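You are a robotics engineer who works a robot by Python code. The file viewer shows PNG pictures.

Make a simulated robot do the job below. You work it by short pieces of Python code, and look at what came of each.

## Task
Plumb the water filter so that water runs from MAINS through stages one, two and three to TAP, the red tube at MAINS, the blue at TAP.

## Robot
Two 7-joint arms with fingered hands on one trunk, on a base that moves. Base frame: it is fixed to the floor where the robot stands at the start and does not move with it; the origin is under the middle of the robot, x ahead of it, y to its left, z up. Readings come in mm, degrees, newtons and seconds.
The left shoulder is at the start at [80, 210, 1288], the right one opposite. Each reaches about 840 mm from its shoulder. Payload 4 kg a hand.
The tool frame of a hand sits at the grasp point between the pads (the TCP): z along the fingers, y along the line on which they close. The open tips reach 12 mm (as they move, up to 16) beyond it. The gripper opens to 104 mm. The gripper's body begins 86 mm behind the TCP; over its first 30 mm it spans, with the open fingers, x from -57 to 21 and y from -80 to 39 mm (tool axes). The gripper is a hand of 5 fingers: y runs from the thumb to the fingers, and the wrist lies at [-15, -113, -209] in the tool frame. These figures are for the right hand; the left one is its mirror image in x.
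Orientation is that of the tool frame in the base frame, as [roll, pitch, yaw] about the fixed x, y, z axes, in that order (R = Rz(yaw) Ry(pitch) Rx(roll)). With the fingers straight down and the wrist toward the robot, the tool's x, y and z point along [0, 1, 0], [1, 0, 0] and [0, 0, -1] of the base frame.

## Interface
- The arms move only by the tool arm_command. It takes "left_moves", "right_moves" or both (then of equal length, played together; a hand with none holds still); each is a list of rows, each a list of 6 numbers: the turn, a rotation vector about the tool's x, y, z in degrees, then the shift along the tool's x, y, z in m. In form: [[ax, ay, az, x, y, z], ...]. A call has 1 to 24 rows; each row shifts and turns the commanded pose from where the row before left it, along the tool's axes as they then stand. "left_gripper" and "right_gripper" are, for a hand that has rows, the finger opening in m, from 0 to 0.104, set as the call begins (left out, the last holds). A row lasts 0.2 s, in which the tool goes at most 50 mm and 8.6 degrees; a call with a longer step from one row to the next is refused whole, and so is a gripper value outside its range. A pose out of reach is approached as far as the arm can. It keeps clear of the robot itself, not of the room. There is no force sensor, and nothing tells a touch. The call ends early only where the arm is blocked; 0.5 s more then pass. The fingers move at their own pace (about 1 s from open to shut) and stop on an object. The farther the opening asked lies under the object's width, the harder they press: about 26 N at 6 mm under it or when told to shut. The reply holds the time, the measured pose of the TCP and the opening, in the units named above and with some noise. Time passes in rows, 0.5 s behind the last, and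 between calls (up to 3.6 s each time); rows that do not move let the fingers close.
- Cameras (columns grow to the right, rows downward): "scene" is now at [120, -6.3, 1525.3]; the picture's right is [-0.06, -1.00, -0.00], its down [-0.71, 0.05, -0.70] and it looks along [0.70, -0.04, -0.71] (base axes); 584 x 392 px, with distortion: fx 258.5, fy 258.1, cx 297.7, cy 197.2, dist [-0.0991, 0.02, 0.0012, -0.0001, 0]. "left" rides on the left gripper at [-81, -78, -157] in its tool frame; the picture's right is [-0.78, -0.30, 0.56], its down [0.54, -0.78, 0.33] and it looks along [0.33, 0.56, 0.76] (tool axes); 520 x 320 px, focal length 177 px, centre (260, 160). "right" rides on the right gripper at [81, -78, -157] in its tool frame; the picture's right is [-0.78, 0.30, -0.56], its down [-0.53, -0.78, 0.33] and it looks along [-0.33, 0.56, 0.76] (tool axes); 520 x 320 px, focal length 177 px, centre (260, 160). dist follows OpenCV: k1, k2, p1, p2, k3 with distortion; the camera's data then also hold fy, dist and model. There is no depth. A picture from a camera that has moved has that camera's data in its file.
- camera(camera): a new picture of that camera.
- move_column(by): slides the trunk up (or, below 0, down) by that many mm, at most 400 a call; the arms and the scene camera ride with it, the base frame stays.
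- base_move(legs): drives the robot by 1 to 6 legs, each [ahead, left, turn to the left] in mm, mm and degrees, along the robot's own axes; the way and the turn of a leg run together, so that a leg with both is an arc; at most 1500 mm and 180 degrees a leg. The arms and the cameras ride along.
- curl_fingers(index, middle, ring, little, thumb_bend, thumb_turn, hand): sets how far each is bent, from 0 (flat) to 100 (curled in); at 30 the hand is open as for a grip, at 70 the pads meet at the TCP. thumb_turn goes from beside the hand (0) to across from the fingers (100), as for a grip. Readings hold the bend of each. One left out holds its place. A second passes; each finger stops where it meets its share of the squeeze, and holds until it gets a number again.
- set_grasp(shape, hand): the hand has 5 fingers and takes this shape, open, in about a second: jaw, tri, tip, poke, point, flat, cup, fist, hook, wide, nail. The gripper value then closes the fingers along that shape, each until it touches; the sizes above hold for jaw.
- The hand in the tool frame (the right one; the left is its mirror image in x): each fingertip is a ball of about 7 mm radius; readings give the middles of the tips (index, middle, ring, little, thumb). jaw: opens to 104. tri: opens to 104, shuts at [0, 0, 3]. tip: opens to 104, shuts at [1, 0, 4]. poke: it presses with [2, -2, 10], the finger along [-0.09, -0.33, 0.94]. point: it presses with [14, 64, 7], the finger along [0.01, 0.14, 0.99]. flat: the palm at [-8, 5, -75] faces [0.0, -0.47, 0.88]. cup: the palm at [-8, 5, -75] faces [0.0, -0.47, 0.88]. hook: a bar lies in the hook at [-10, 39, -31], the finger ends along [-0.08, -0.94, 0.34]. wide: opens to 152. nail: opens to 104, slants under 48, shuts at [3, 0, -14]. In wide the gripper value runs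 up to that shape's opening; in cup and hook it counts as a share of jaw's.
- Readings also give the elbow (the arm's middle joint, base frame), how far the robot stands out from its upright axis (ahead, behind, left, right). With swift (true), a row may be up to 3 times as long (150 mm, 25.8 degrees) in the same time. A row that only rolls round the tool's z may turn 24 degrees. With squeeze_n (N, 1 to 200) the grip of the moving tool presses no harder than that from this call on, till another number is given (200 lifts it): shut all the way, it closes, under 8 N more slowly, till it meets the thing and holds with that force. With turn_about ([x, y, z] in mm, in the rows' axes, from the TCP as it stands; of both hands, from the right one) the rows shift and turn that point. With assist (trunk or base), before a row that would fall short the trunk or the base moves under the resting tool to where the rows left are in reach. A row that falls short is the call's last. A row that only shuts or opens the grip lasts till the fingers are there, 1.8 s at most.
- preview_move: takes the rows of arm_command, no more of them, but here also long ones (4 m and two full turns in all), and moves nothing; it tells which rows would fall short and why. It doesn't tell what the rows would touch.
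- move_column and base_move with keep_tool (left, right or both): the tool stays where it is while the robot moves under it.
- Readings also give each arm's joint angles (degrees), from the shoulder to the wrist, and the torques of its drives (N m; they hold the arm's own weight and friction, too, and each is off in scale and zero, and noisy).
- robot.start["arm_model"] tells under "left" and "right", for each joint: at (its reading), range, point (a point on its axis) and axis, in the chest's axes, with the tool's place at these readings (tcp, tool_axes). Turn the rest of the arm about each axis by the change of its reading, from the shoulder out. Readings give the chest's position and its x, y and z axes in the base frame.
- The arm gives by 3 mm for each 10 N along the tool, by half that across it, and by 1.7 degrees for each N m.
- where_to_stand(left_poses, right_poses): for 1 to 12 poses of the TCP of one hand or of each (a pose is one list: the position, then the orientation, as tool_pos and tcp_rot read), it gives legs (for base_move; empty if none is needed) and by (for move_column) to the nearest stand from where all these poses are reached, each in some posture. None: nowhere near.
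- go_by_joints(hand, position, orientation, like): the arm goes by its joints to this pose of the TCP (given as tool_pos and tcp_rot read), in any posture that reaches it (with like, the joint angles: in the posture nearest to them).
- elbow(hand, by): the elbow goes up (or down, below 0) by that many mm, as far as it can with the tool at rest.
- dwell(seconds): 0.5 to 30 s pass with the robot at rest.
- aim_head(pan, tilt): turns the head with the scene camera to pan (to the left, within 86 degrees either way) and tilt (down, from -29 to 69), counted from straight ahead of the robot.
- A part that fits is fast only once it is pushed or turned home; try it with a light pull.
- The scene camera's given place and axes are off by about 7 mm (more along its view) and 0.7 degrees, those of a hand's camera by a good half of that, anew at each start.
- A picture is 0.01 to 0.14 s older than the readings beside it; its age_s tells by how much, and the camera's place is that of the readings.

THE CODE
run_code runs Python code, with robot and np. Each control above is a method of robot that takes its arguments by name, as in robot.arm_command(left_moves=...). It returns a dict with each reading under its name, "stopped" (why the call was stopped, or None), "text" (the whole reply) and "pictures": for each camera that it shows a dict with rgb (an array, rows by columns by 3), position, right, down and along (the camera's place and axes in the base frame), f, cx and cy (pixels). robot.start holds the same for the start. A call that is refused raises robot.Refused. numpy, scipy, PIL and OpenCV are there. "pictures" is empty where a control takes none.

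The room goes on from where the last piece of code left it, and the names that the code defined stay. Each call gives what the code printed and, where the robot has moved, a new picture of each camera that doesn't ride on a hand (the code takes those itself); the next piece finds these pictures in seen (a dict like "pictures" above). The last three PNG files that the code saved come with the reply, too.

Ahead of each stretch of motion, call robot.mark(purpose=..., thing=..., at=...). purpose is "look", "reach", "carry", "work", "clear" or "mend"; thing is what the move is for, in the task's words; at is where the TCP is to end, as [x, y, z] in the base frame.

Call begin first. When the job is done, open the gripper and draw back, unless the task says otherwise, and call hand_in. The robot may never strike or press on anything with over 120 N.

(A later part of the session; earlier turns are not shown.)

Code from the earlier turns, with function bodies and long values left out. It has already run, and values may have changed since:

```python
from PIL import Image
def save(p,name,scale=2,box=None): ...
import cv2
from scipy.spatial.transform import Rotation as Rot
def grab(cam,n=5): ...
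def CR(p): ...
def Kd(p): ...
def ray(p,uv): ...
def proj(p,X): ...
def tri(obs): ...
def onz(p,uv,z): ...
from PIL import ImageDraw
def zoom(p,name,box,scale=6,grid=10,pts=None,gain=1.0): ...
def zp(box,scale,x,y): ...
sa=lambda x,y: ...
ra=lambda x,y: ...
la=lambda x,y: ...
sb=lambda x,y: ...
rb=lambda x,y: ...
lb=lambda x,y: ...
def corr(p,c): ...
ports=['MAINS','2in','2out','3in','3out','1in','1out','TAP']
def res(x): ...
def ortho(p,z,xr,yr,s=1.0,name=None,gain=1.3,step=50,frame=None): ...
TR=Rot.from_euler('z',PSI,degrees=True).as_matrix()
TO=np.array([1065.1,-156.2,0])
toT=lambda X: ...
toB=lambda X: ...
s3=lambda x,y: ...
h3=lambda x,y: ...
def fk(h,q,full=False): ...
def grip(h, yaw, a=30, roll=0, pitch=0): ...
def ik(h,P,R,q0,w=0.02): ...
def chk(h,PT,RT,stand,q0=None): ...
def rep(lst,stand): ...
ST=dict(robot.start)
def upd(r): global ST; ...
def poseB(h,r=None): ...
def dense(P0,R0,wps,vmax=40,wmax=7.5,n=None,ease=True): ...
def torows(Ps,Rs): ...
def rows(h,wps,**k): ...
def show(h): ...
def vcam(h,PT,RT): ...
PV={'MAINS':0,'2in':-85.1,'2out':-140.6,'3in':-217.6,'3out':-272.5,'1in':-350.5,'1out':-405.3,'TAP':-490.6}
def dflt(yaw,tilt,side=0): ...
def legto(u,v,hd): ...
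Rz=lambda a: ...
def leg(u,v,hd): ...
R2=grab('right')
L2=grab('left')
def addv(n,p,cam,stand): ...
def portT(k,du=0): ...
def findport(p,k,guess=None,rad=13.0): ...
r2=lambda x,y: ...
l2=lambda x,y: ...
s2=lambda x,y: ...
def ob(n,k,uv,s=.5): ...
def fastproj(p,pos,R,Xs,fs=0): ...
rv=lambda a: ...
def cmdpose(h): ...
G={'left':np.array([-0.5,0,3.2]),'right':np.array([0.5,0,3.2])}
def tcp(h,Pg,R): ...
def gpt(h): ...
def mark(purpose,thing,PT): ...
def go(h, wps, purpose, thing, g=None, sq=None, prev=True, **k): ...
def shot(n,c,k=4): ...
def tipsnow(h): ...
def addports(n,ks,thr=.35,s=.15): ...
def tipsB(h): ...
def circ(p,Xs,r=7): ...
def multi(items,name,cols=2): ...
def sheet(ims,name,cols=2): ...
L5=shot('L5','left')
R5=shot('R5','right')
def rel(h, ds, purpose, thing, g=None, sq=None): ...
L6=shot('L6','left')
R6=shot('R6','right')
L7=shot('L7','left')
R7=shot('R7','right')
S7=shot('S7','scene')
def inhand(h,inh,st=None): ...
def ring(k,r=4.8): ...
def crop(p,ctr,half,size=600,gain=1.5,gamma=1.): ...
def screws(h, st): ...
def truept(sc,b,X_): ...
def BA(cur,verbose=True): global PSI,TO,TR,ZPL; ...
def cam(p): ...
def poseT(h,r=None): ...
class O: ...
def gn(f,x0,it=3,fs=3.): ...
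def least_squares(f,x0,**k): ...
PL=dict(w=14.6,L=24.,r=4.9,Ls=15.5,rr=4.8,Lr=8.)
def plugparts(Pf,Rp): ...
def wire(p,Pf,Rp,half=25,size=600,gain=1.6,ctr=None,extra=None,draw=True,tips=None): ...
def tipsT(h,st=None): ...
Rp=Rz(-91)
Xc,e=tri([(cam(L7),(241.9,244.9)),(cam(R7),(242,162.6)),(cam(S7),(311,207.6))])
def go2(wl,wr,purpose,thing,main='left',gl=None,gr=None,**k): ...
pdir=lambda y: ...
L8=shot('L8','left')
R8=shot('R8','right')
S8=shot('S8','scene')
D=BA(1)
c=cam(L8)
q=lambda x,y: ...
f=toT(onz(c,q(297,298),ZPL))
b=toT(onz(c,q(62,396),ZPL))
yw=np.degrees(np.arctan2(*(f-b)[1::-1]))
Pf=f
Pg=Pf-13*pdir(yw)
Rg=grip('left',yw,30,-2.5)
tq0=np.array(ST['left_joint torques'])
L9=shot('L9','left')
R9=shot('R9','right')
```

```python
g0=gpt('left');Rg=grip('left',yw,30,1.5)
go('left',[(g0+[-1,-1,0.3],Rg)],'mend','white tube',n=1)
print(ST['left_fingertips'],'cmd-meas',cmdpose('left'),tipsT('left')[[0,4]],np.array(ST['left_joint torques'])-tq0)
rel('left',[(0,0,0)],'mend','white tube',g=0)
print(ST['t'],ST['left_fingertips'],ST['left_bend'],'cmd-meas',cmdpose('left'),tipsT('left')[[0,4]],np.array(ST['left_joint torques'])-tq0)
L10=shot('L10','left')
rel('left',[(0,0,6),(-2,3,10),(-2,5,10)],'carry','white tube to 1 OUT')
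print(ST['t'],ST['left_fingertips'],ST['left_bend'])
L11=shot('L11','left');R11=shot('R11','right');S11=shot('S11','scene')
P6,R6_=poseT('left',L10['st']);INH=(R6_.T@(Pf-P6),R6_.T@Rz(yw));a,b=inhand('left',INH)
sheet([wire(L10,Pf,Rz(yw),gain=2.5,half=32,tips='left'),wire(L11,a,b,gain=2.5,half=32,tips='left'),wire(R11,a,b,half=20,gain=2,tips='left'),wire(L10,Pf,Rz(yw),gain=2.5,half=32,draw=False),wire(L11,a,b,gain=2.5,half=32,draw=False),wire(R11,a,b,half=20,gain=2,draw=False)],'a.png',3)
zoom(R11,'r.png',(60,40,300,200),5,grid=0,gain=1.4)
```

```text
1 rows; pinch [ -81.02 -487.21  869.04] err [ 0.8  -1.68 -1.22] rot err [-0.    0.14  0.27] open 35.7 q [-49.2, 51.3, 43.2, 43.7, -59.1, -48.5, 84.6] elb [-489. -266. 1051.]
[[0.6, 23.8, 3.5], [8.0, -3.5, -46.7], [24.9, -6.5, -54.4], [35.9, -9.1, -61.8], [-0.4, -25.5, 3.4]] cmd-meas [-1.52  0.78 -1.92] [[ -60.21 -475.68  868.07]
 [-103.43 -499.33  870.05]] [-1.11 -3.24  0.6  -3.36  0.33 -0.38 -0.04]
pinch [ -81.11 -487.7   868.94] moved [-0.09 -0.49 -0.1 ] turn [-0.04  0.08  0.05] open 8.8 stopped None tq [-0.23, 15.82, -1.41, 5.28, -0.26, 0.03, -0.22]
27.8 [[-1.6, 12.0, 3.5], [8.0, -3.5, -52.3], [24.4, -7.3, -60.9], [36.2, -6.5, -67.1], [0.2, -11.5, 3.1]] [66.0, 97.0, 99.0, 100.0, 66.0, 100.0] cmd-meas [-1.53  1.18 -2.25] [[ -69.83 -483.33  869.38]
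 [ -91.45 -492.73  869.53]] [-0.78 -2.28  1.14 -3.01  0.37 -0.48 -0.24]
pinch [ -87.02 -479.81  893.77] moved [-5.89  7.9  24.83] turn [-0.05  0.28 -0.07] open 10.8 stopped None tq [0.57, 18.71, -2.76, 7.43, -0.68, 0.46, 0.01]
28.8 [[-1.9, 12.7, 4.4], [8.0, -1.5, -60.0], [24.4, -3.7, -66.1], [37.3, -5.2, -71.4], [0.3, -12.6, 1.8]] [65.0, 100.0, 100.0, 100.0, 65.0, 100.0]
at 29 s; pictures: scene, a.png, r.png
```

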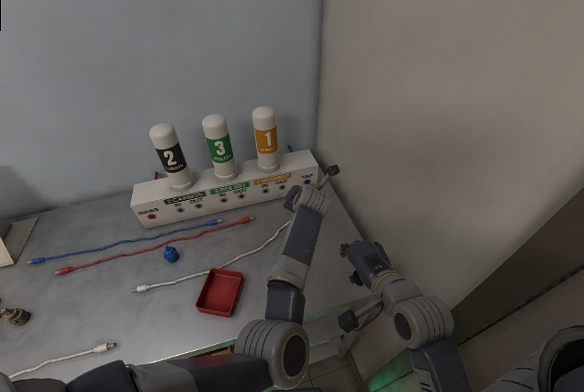

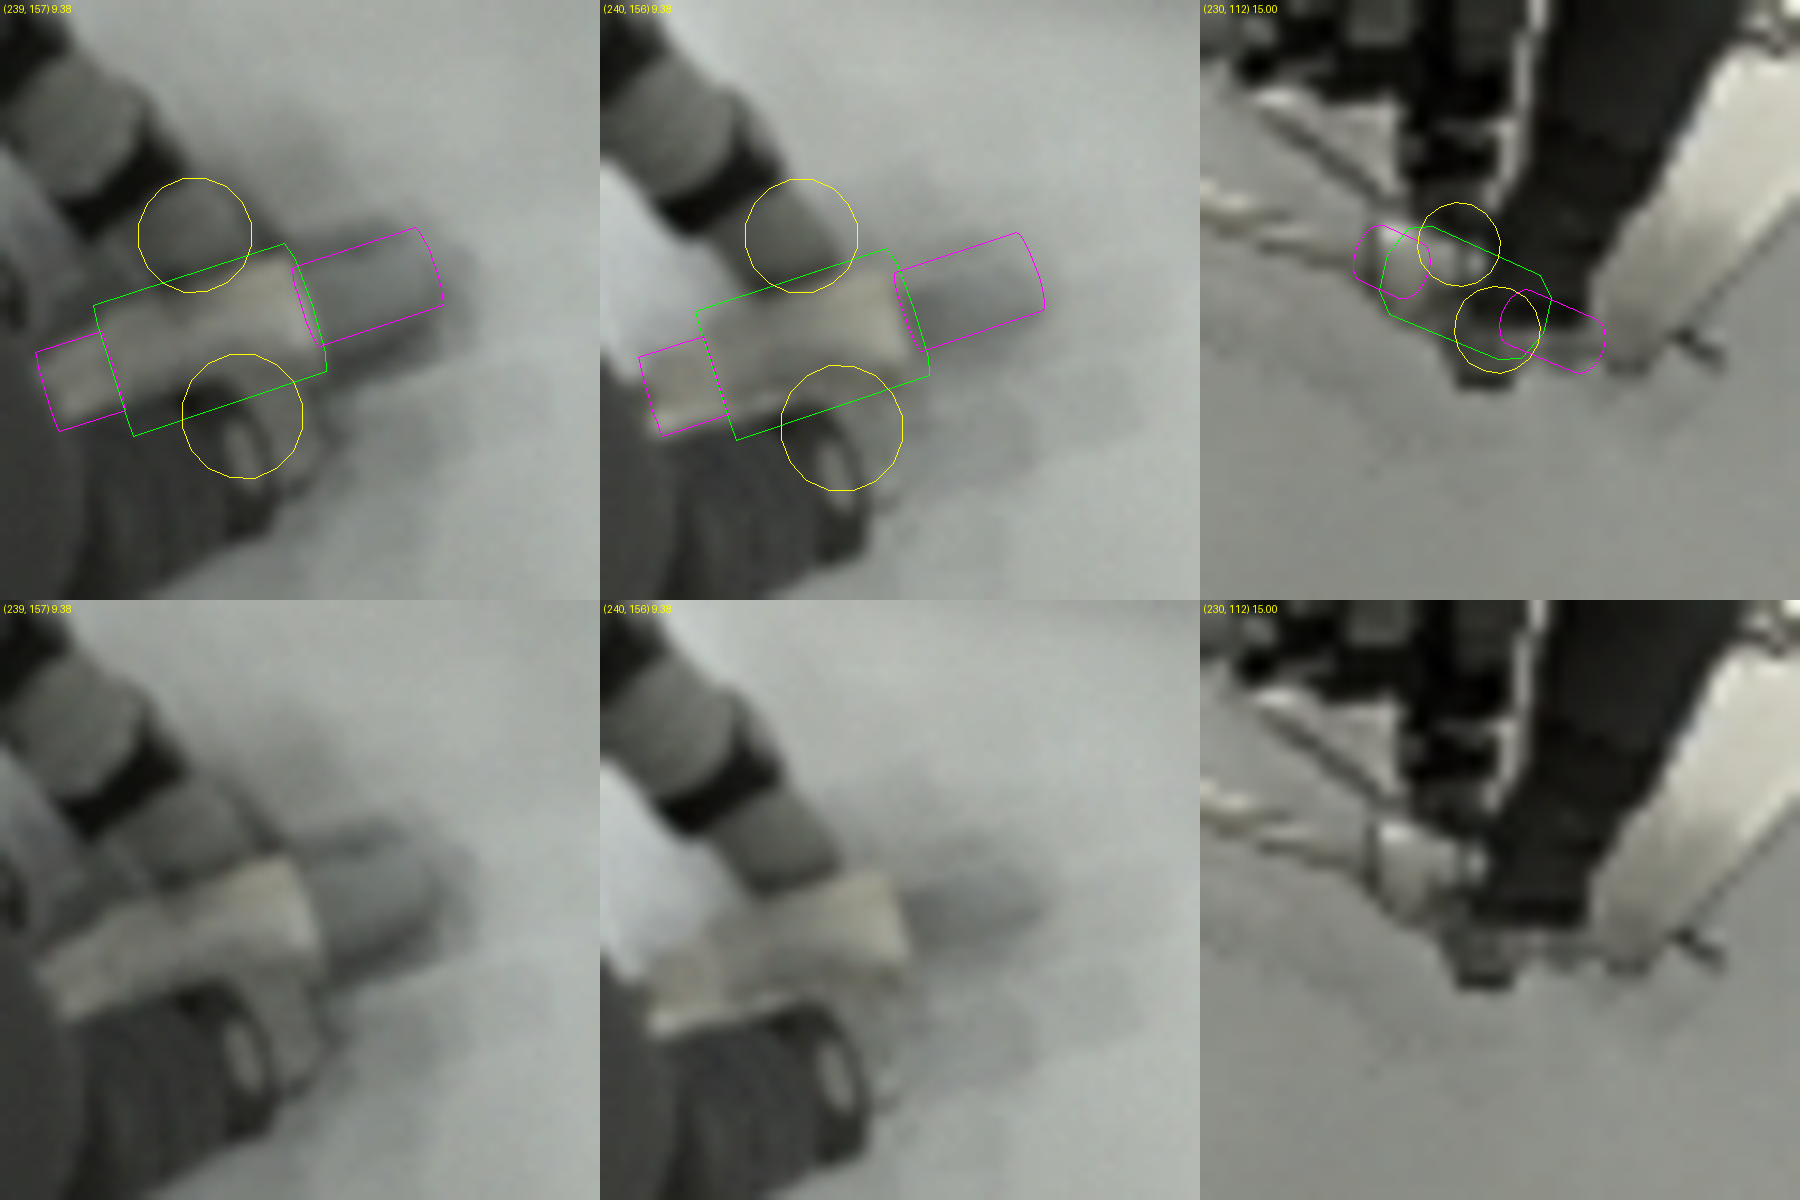

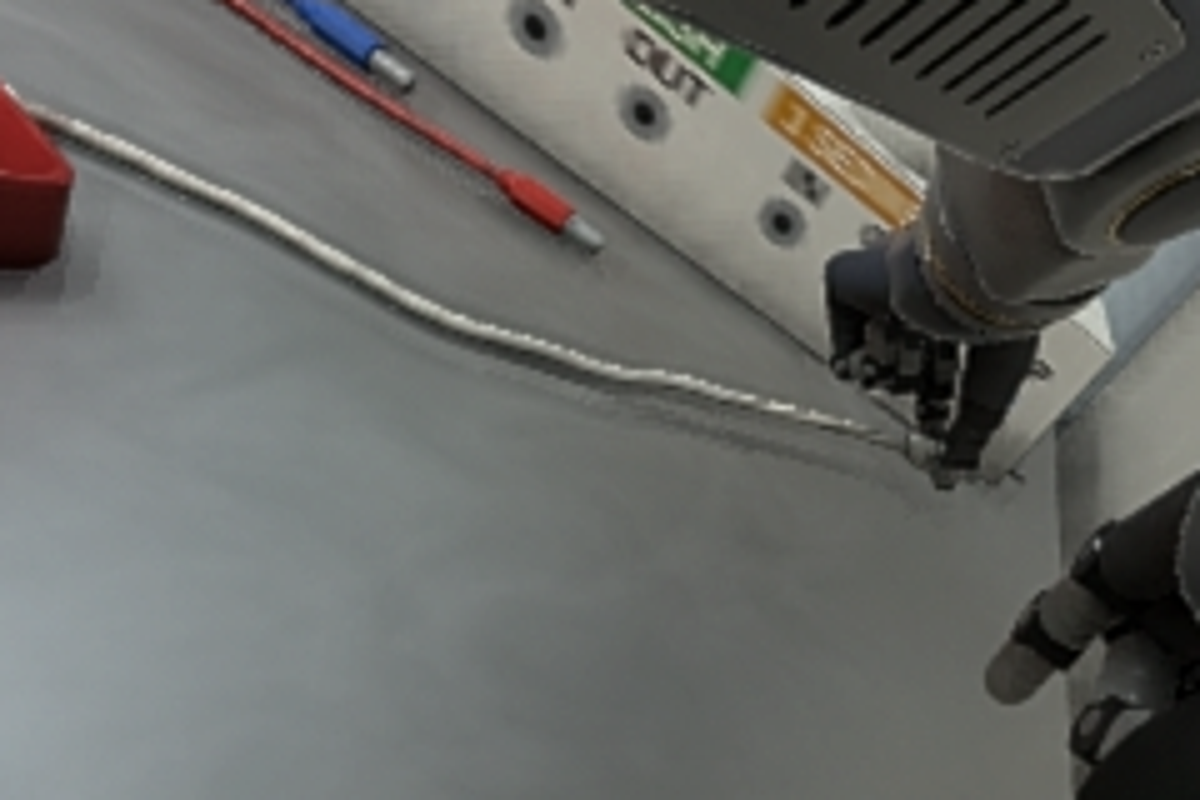

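```python
def Tortho(p,z,name=None,ur=(-430,60),vr=(-600,400),s=1.4,gain=1.3): return ortho(cam(p),z,ur,vr,s,name,gain,frame=(TR,TO))
addports('R11',['3in','3out','1in'],thr=.35);addports('R9',['2out','3in'],thr=.3)
a=Tortho(S11,863.5);b=Tortho(S8,863.5);W=Image.new('RGB',(a.width,a.height*2));W.paste(b,(0,0));W.paste(a,(0,a.height));W.save('a.png')
a=Tortho(R11,863.5,vr=(-600,-100),ur=(-300,0),s=2.4);b=Tortho(R9,863.5,vr=(-600,-100),ur=(-300,0),s=2.4);W=Image.new('RGB',(a.width,a.height*2));W.paste(b,(0,0));W.paste(a,(0,a.height));W.save('r.png')
```

```text
R11 3in [166.53  45.03] [-0.9  -0.84] 0.24 
R11 3out [188.34  62.32] [-0.79 -0.69] 0.23 
R11 1in [215.93  84.23] [-0.72 -0.55] 0.21 
R9 2out [134.08  15.06] [ 0.67 -3.91] 0.97 skip
R9 3in [167.3   45.45] [-0.23 -0.52] 0.93 skip
at 29 s; pictures: a.png, r.png
```

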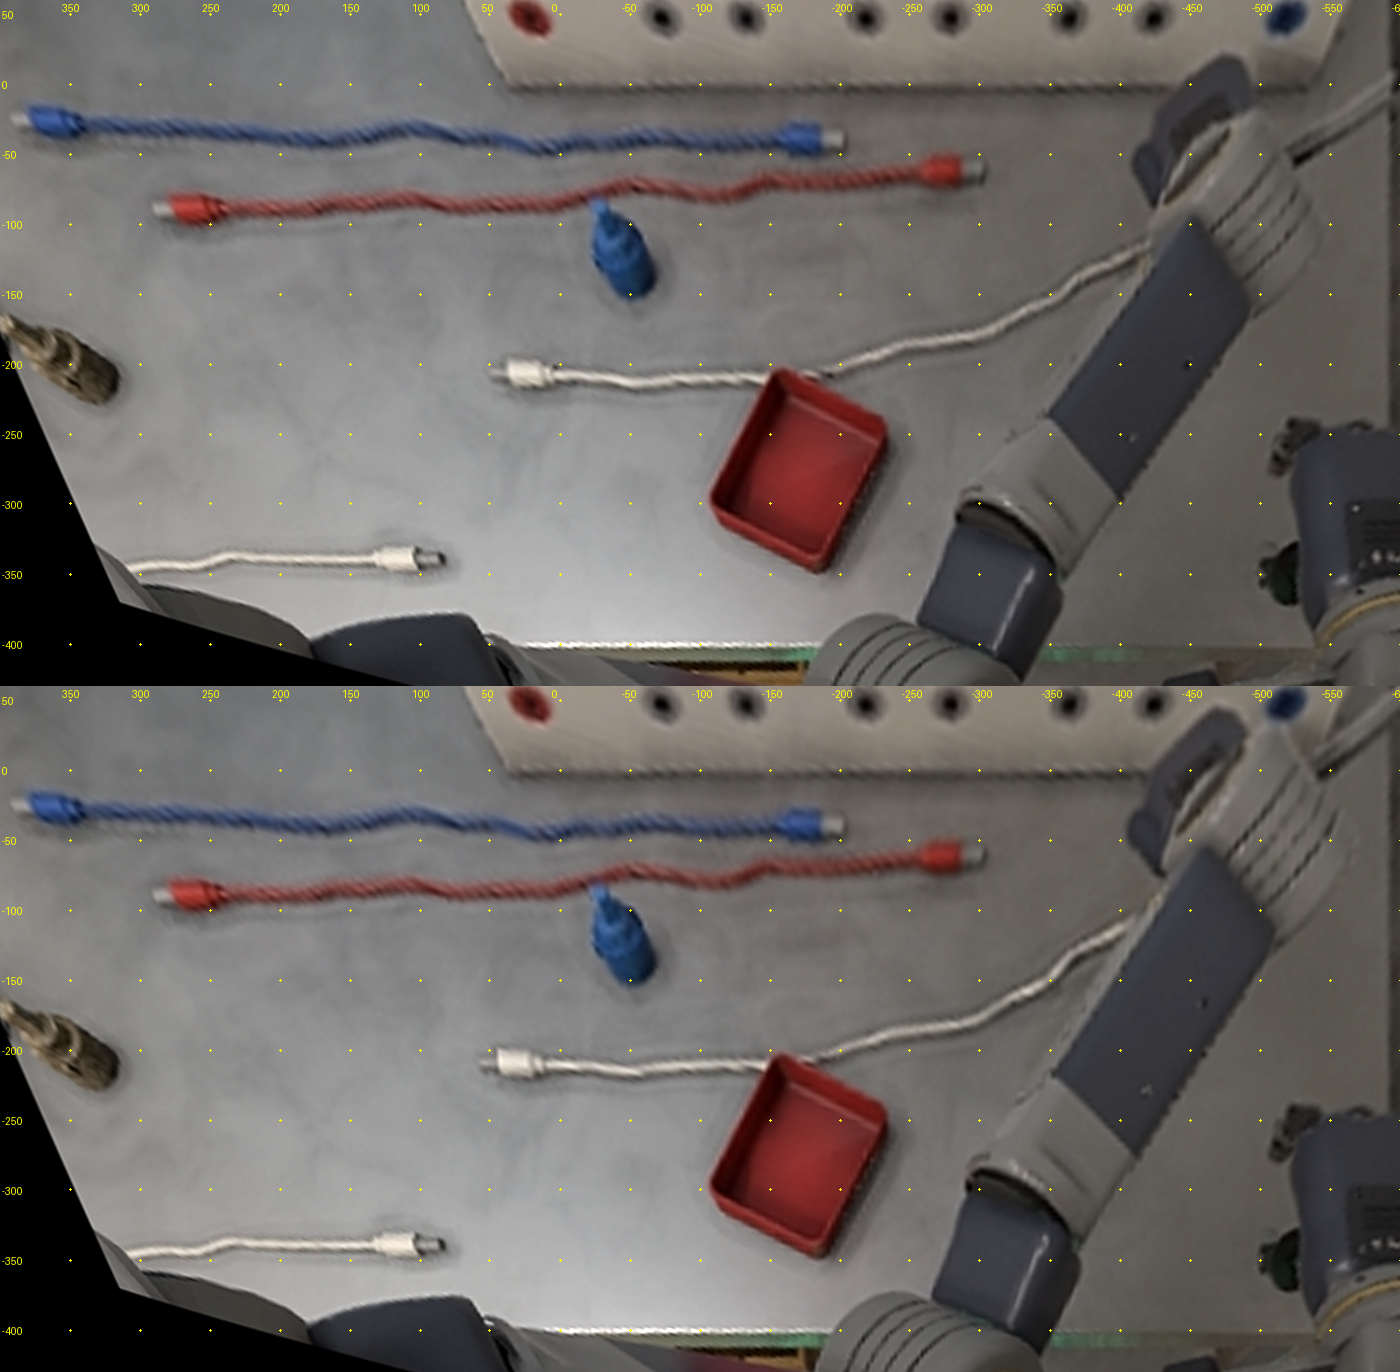

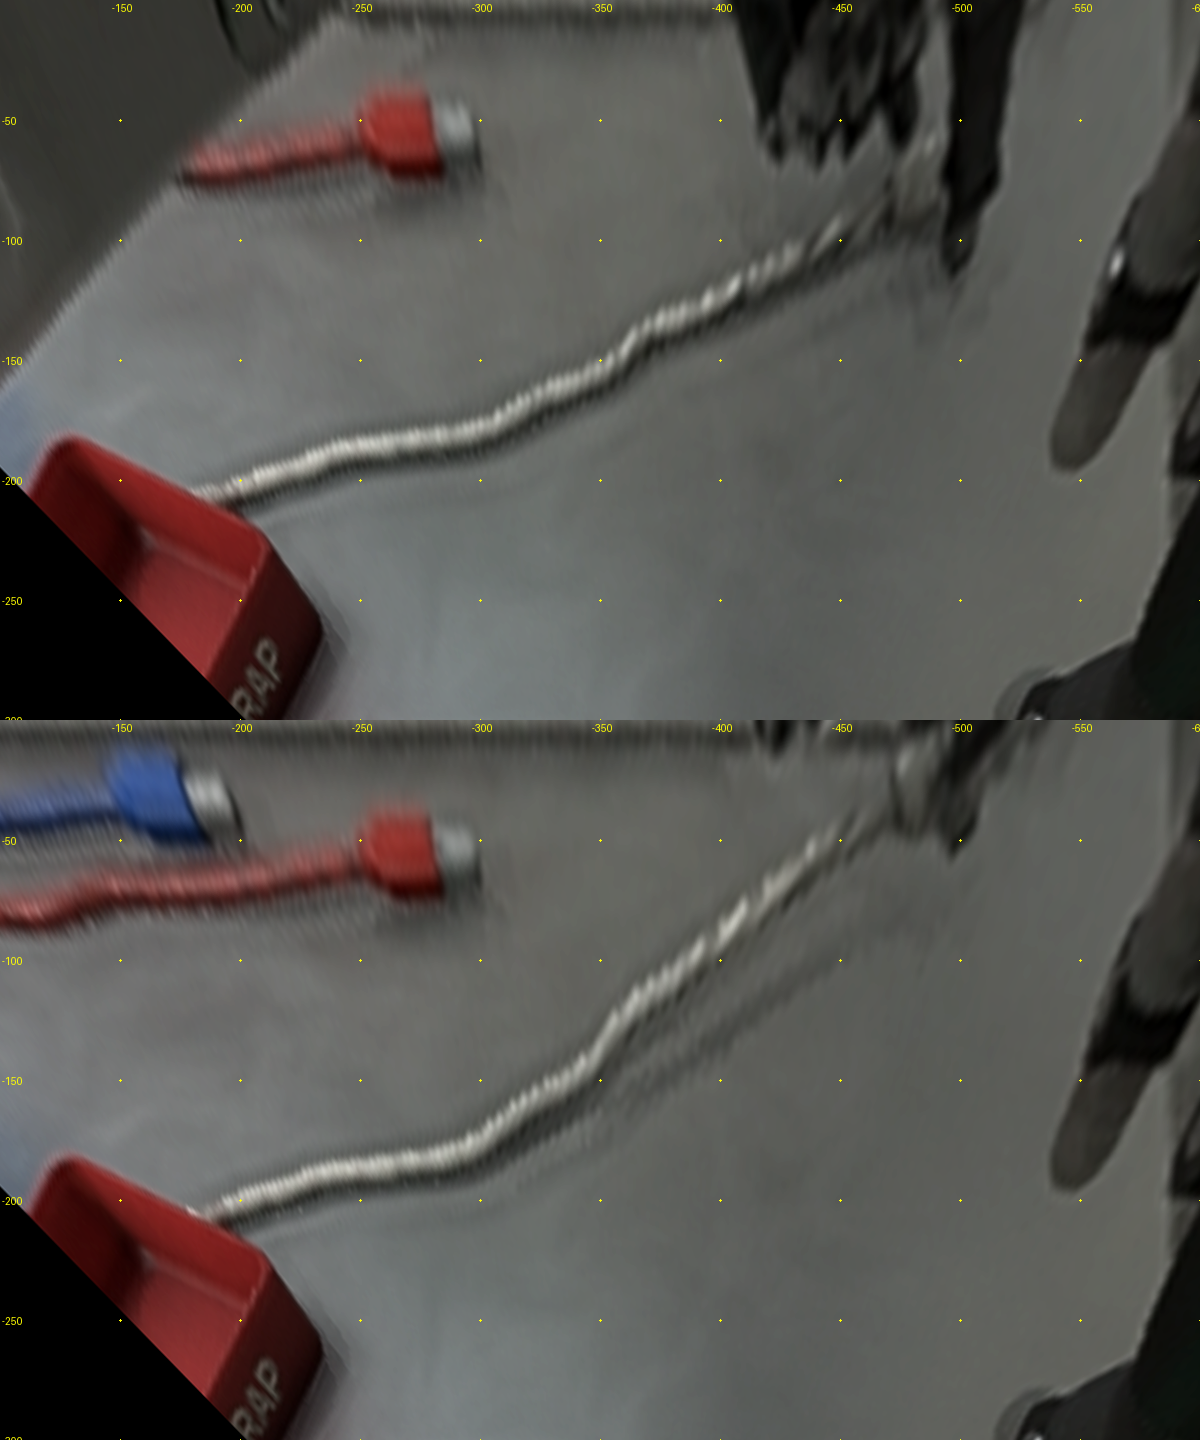

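```python
Ri=grip('left',0,30,35)
go('left',[((-76,-445,910),grip('left',-32,30,17)),((-42,PV['1out'],910.5),Ri,20)],'carry','white tube to 1 OUT',vmax=30,wmax=6.5)
print(ST['t'],ST['left_fingertips'],cmdpose('left'))
L12=shot('L12','left');R12=shot('R12','right');S12=shot('S12','scene')
a,b=inhand('left',INH);print(a,b[:,0])
ex=[ring('1out'),ring('1out',11)]
sheet([wire(L12,a,b,gain=2,half=35,extra=ex,tips='left'),wire(R12,a,b,half=20,gain=1.8,extra=ex,tips='left'),wire(L12,a,b,gain=2,half=35,draw=False),wire(R12,a,b,half=20,gain=1.8,draw=False)],'a.png')
zoom(L12,'l.png',(0,0,520,320),2.5,grid=0,gain=1.4);zoom(R12,'r.png',(60,40,300,200),5,grid=0,gain=1.4)
```

```text
13 rows; pinch [ -40.89 -412.85  909.75] err [ 1.1   0.68 -0.76] rot err [ 0.01 -0.25 -0.15] open 10.2 q [-42.2, 64.0, 54.2, 39.7, -62.7, -70.9, 135.7] elb [-448. -284. 1110.]
31.9 [[-1.9, 12.7, 4.4], [8.2, -1.3, -58.9], [24.4, -3.7, -66.1], [37.3, -5.2, -71.4], [-1.4, -13.5, 2.8]] [-0.44 -0.09  0.34]
[ -29.84 -414.1   909.34] [ 1.   -0.01  0.01]
at 33 s; pictures: scene, a.png, l.png, r.png
```

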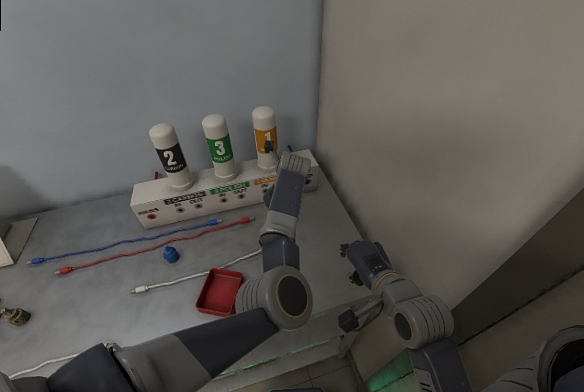

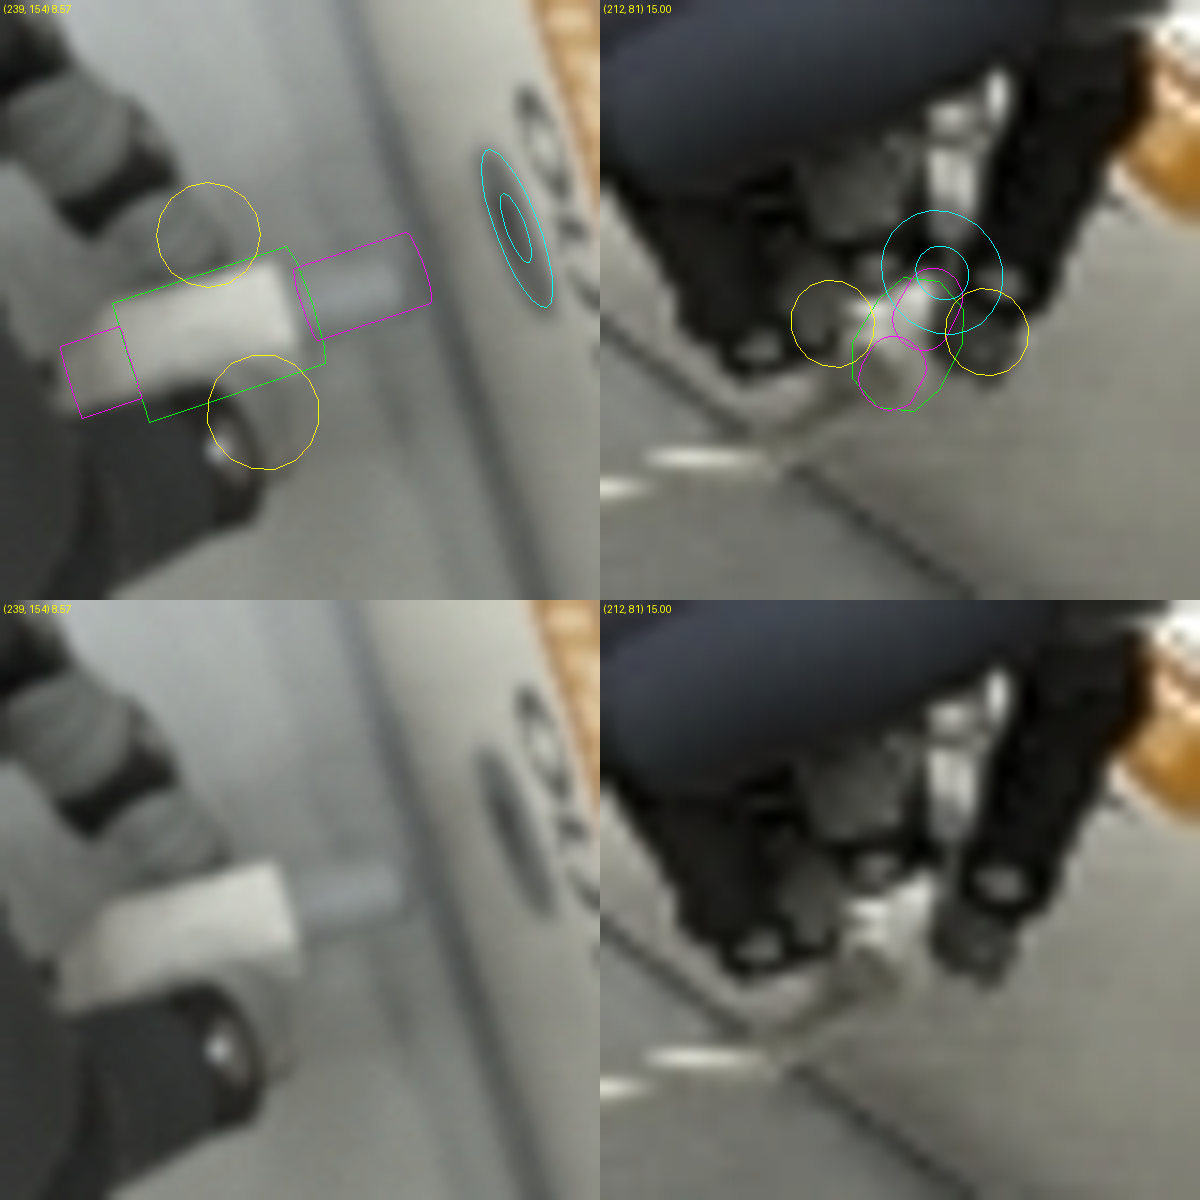

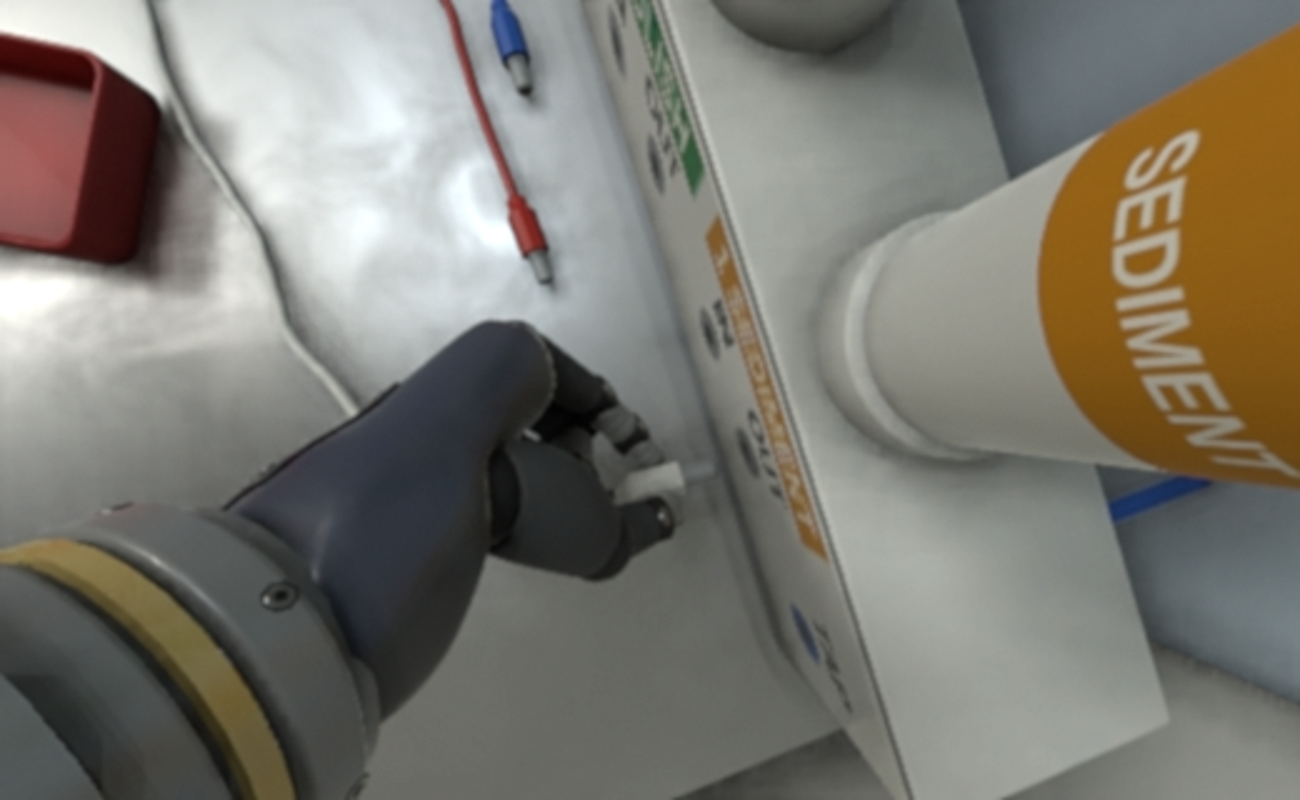

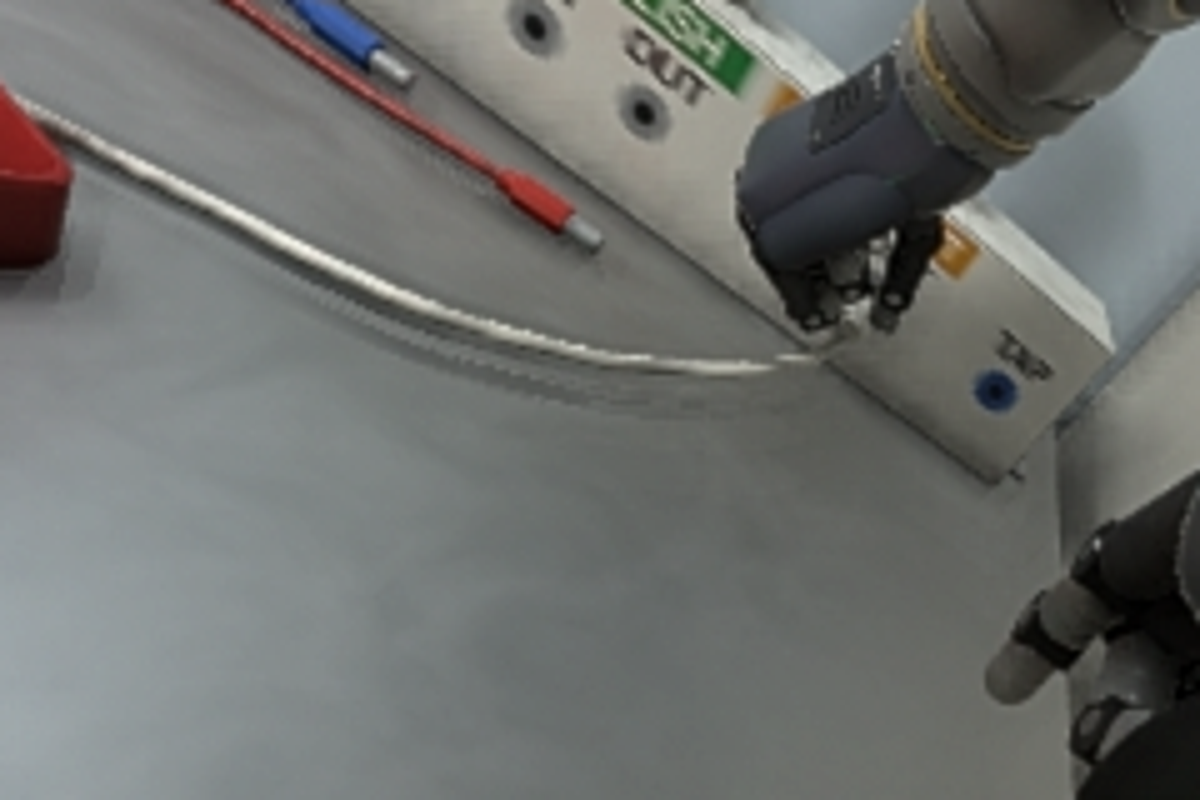

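```python
def enh(p,ctr,half,size=900,lo=2,hi=99,grid=5):
    b=(int(ctr[0]-half),int(ctr[1]-half));a=np.array(Image.fromarray(p['rgb']).crop(b+(b[0]+2*half,b[1]+2*half))).astype(float)
    l,h=np.percentile(a,[lo,hi]);a=np.clip((a-l)/(h-l),0,1)*255
    im=Image.fromarray(a.astype(np.uint8)).resize((size,size),Image.BICUBIC);s=size/2/half
    ImageDraw.Draw(im).text((3,3),'%s %.2f'%(b,s),fill=(255,255,0));return im
L12b=grab('left',16);R12b=grab('right',16);L12['rgb']=L12b['rgb'];R12['rgb']=R12b['rgb']
sheet([enh(L12,(274,189),30,lo=25),enh(R12,(231,104),12,lo=10)],'a.png')
sheet([enh(L11,(268,191),25,lo=25),enh(L10,(268,191),25,lo=25)],'l.png')
for k in('3in','3out','1in','1out','TAP'):
    r=findport(L12,k,rad=12);print(k,r,proj(cam(L12),toB(portT(k))))
addports('R12',['3in','3out','TAP'],thr=.4)
```

```text
3in (array([246.13,  16.95]), np.float64(0.2772952252250238)) [247.35  16.98]
3out (array([261.67,  65.64]), np.float64(0.2884715059657645)) [262.63  65.56]
1in (array([283.26, 133.38]), np.float64(0.2544027258199084)) [283.84 132.99]
1out (array([298.32, 181.09]), np.float64(0.2566642163797367)) [298.67 180.11]
TAP (array([321.62, 253.04]), np.float64(0.3795640349164161)) [321.32 252.1 ]
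R12 3in [166.48  44.95] [-0.92 -0.84] 0.24 
R12 3out [188.31  62.22] [-0.8  -0.74] 0.23 
R12 TAP [258.64 117.8 ] [-0.5  -0.53] 0.29
at 34 s; pictures: a.png, l.png
```

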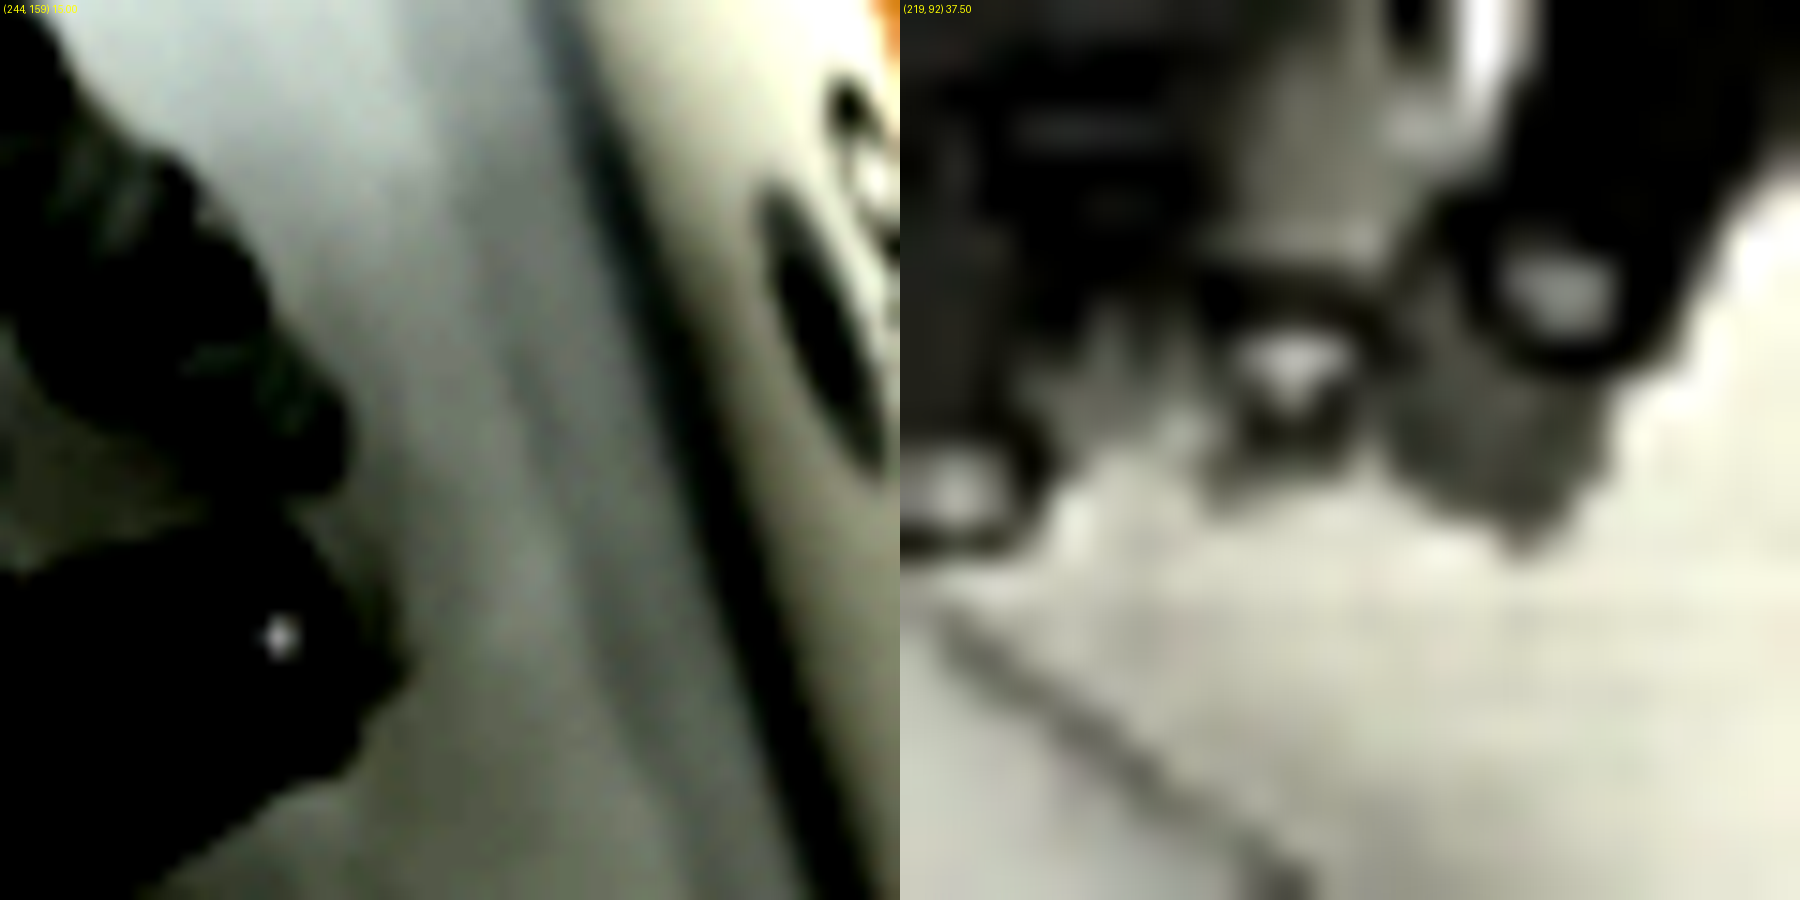

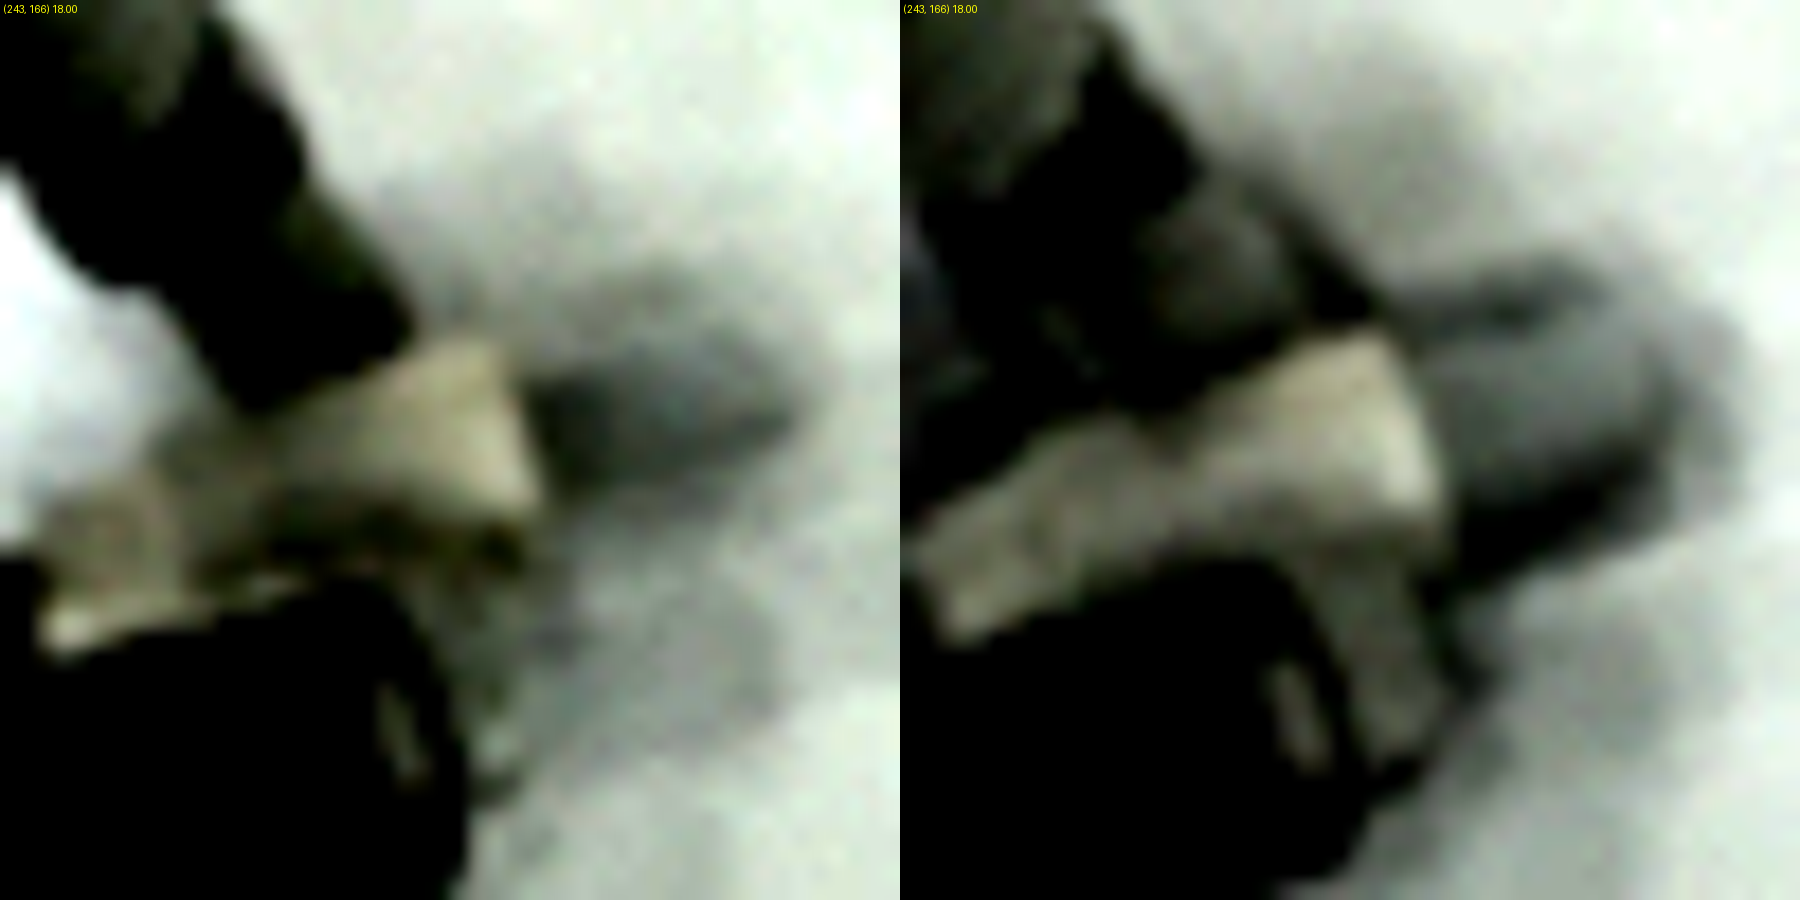

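```python
L13=shot('L13','left');R13=shot('R13','right');S13=shot('S13','scene')
zoom(L13,'l.png',(0,0,520,320),2.5,grid=20,gain=1.5);zoom(R13,'r.png',(60,40,340,240),5,grid=20,gain=1.5);Tortho(S13,863.5,'a.png')
print(tipsnow('left'))
```

```text
[[ -0.54   7.29   4.3 ]
 [  8.91  -3.91 -48.79]
 [ 24.69  -6.89 -57.05]
 [ 36.81  -8.25 -63.06]
 [ -0.67  -7.46   2.21]]
at 34 s; pictures: scene, l.png, r.png, a.png
```

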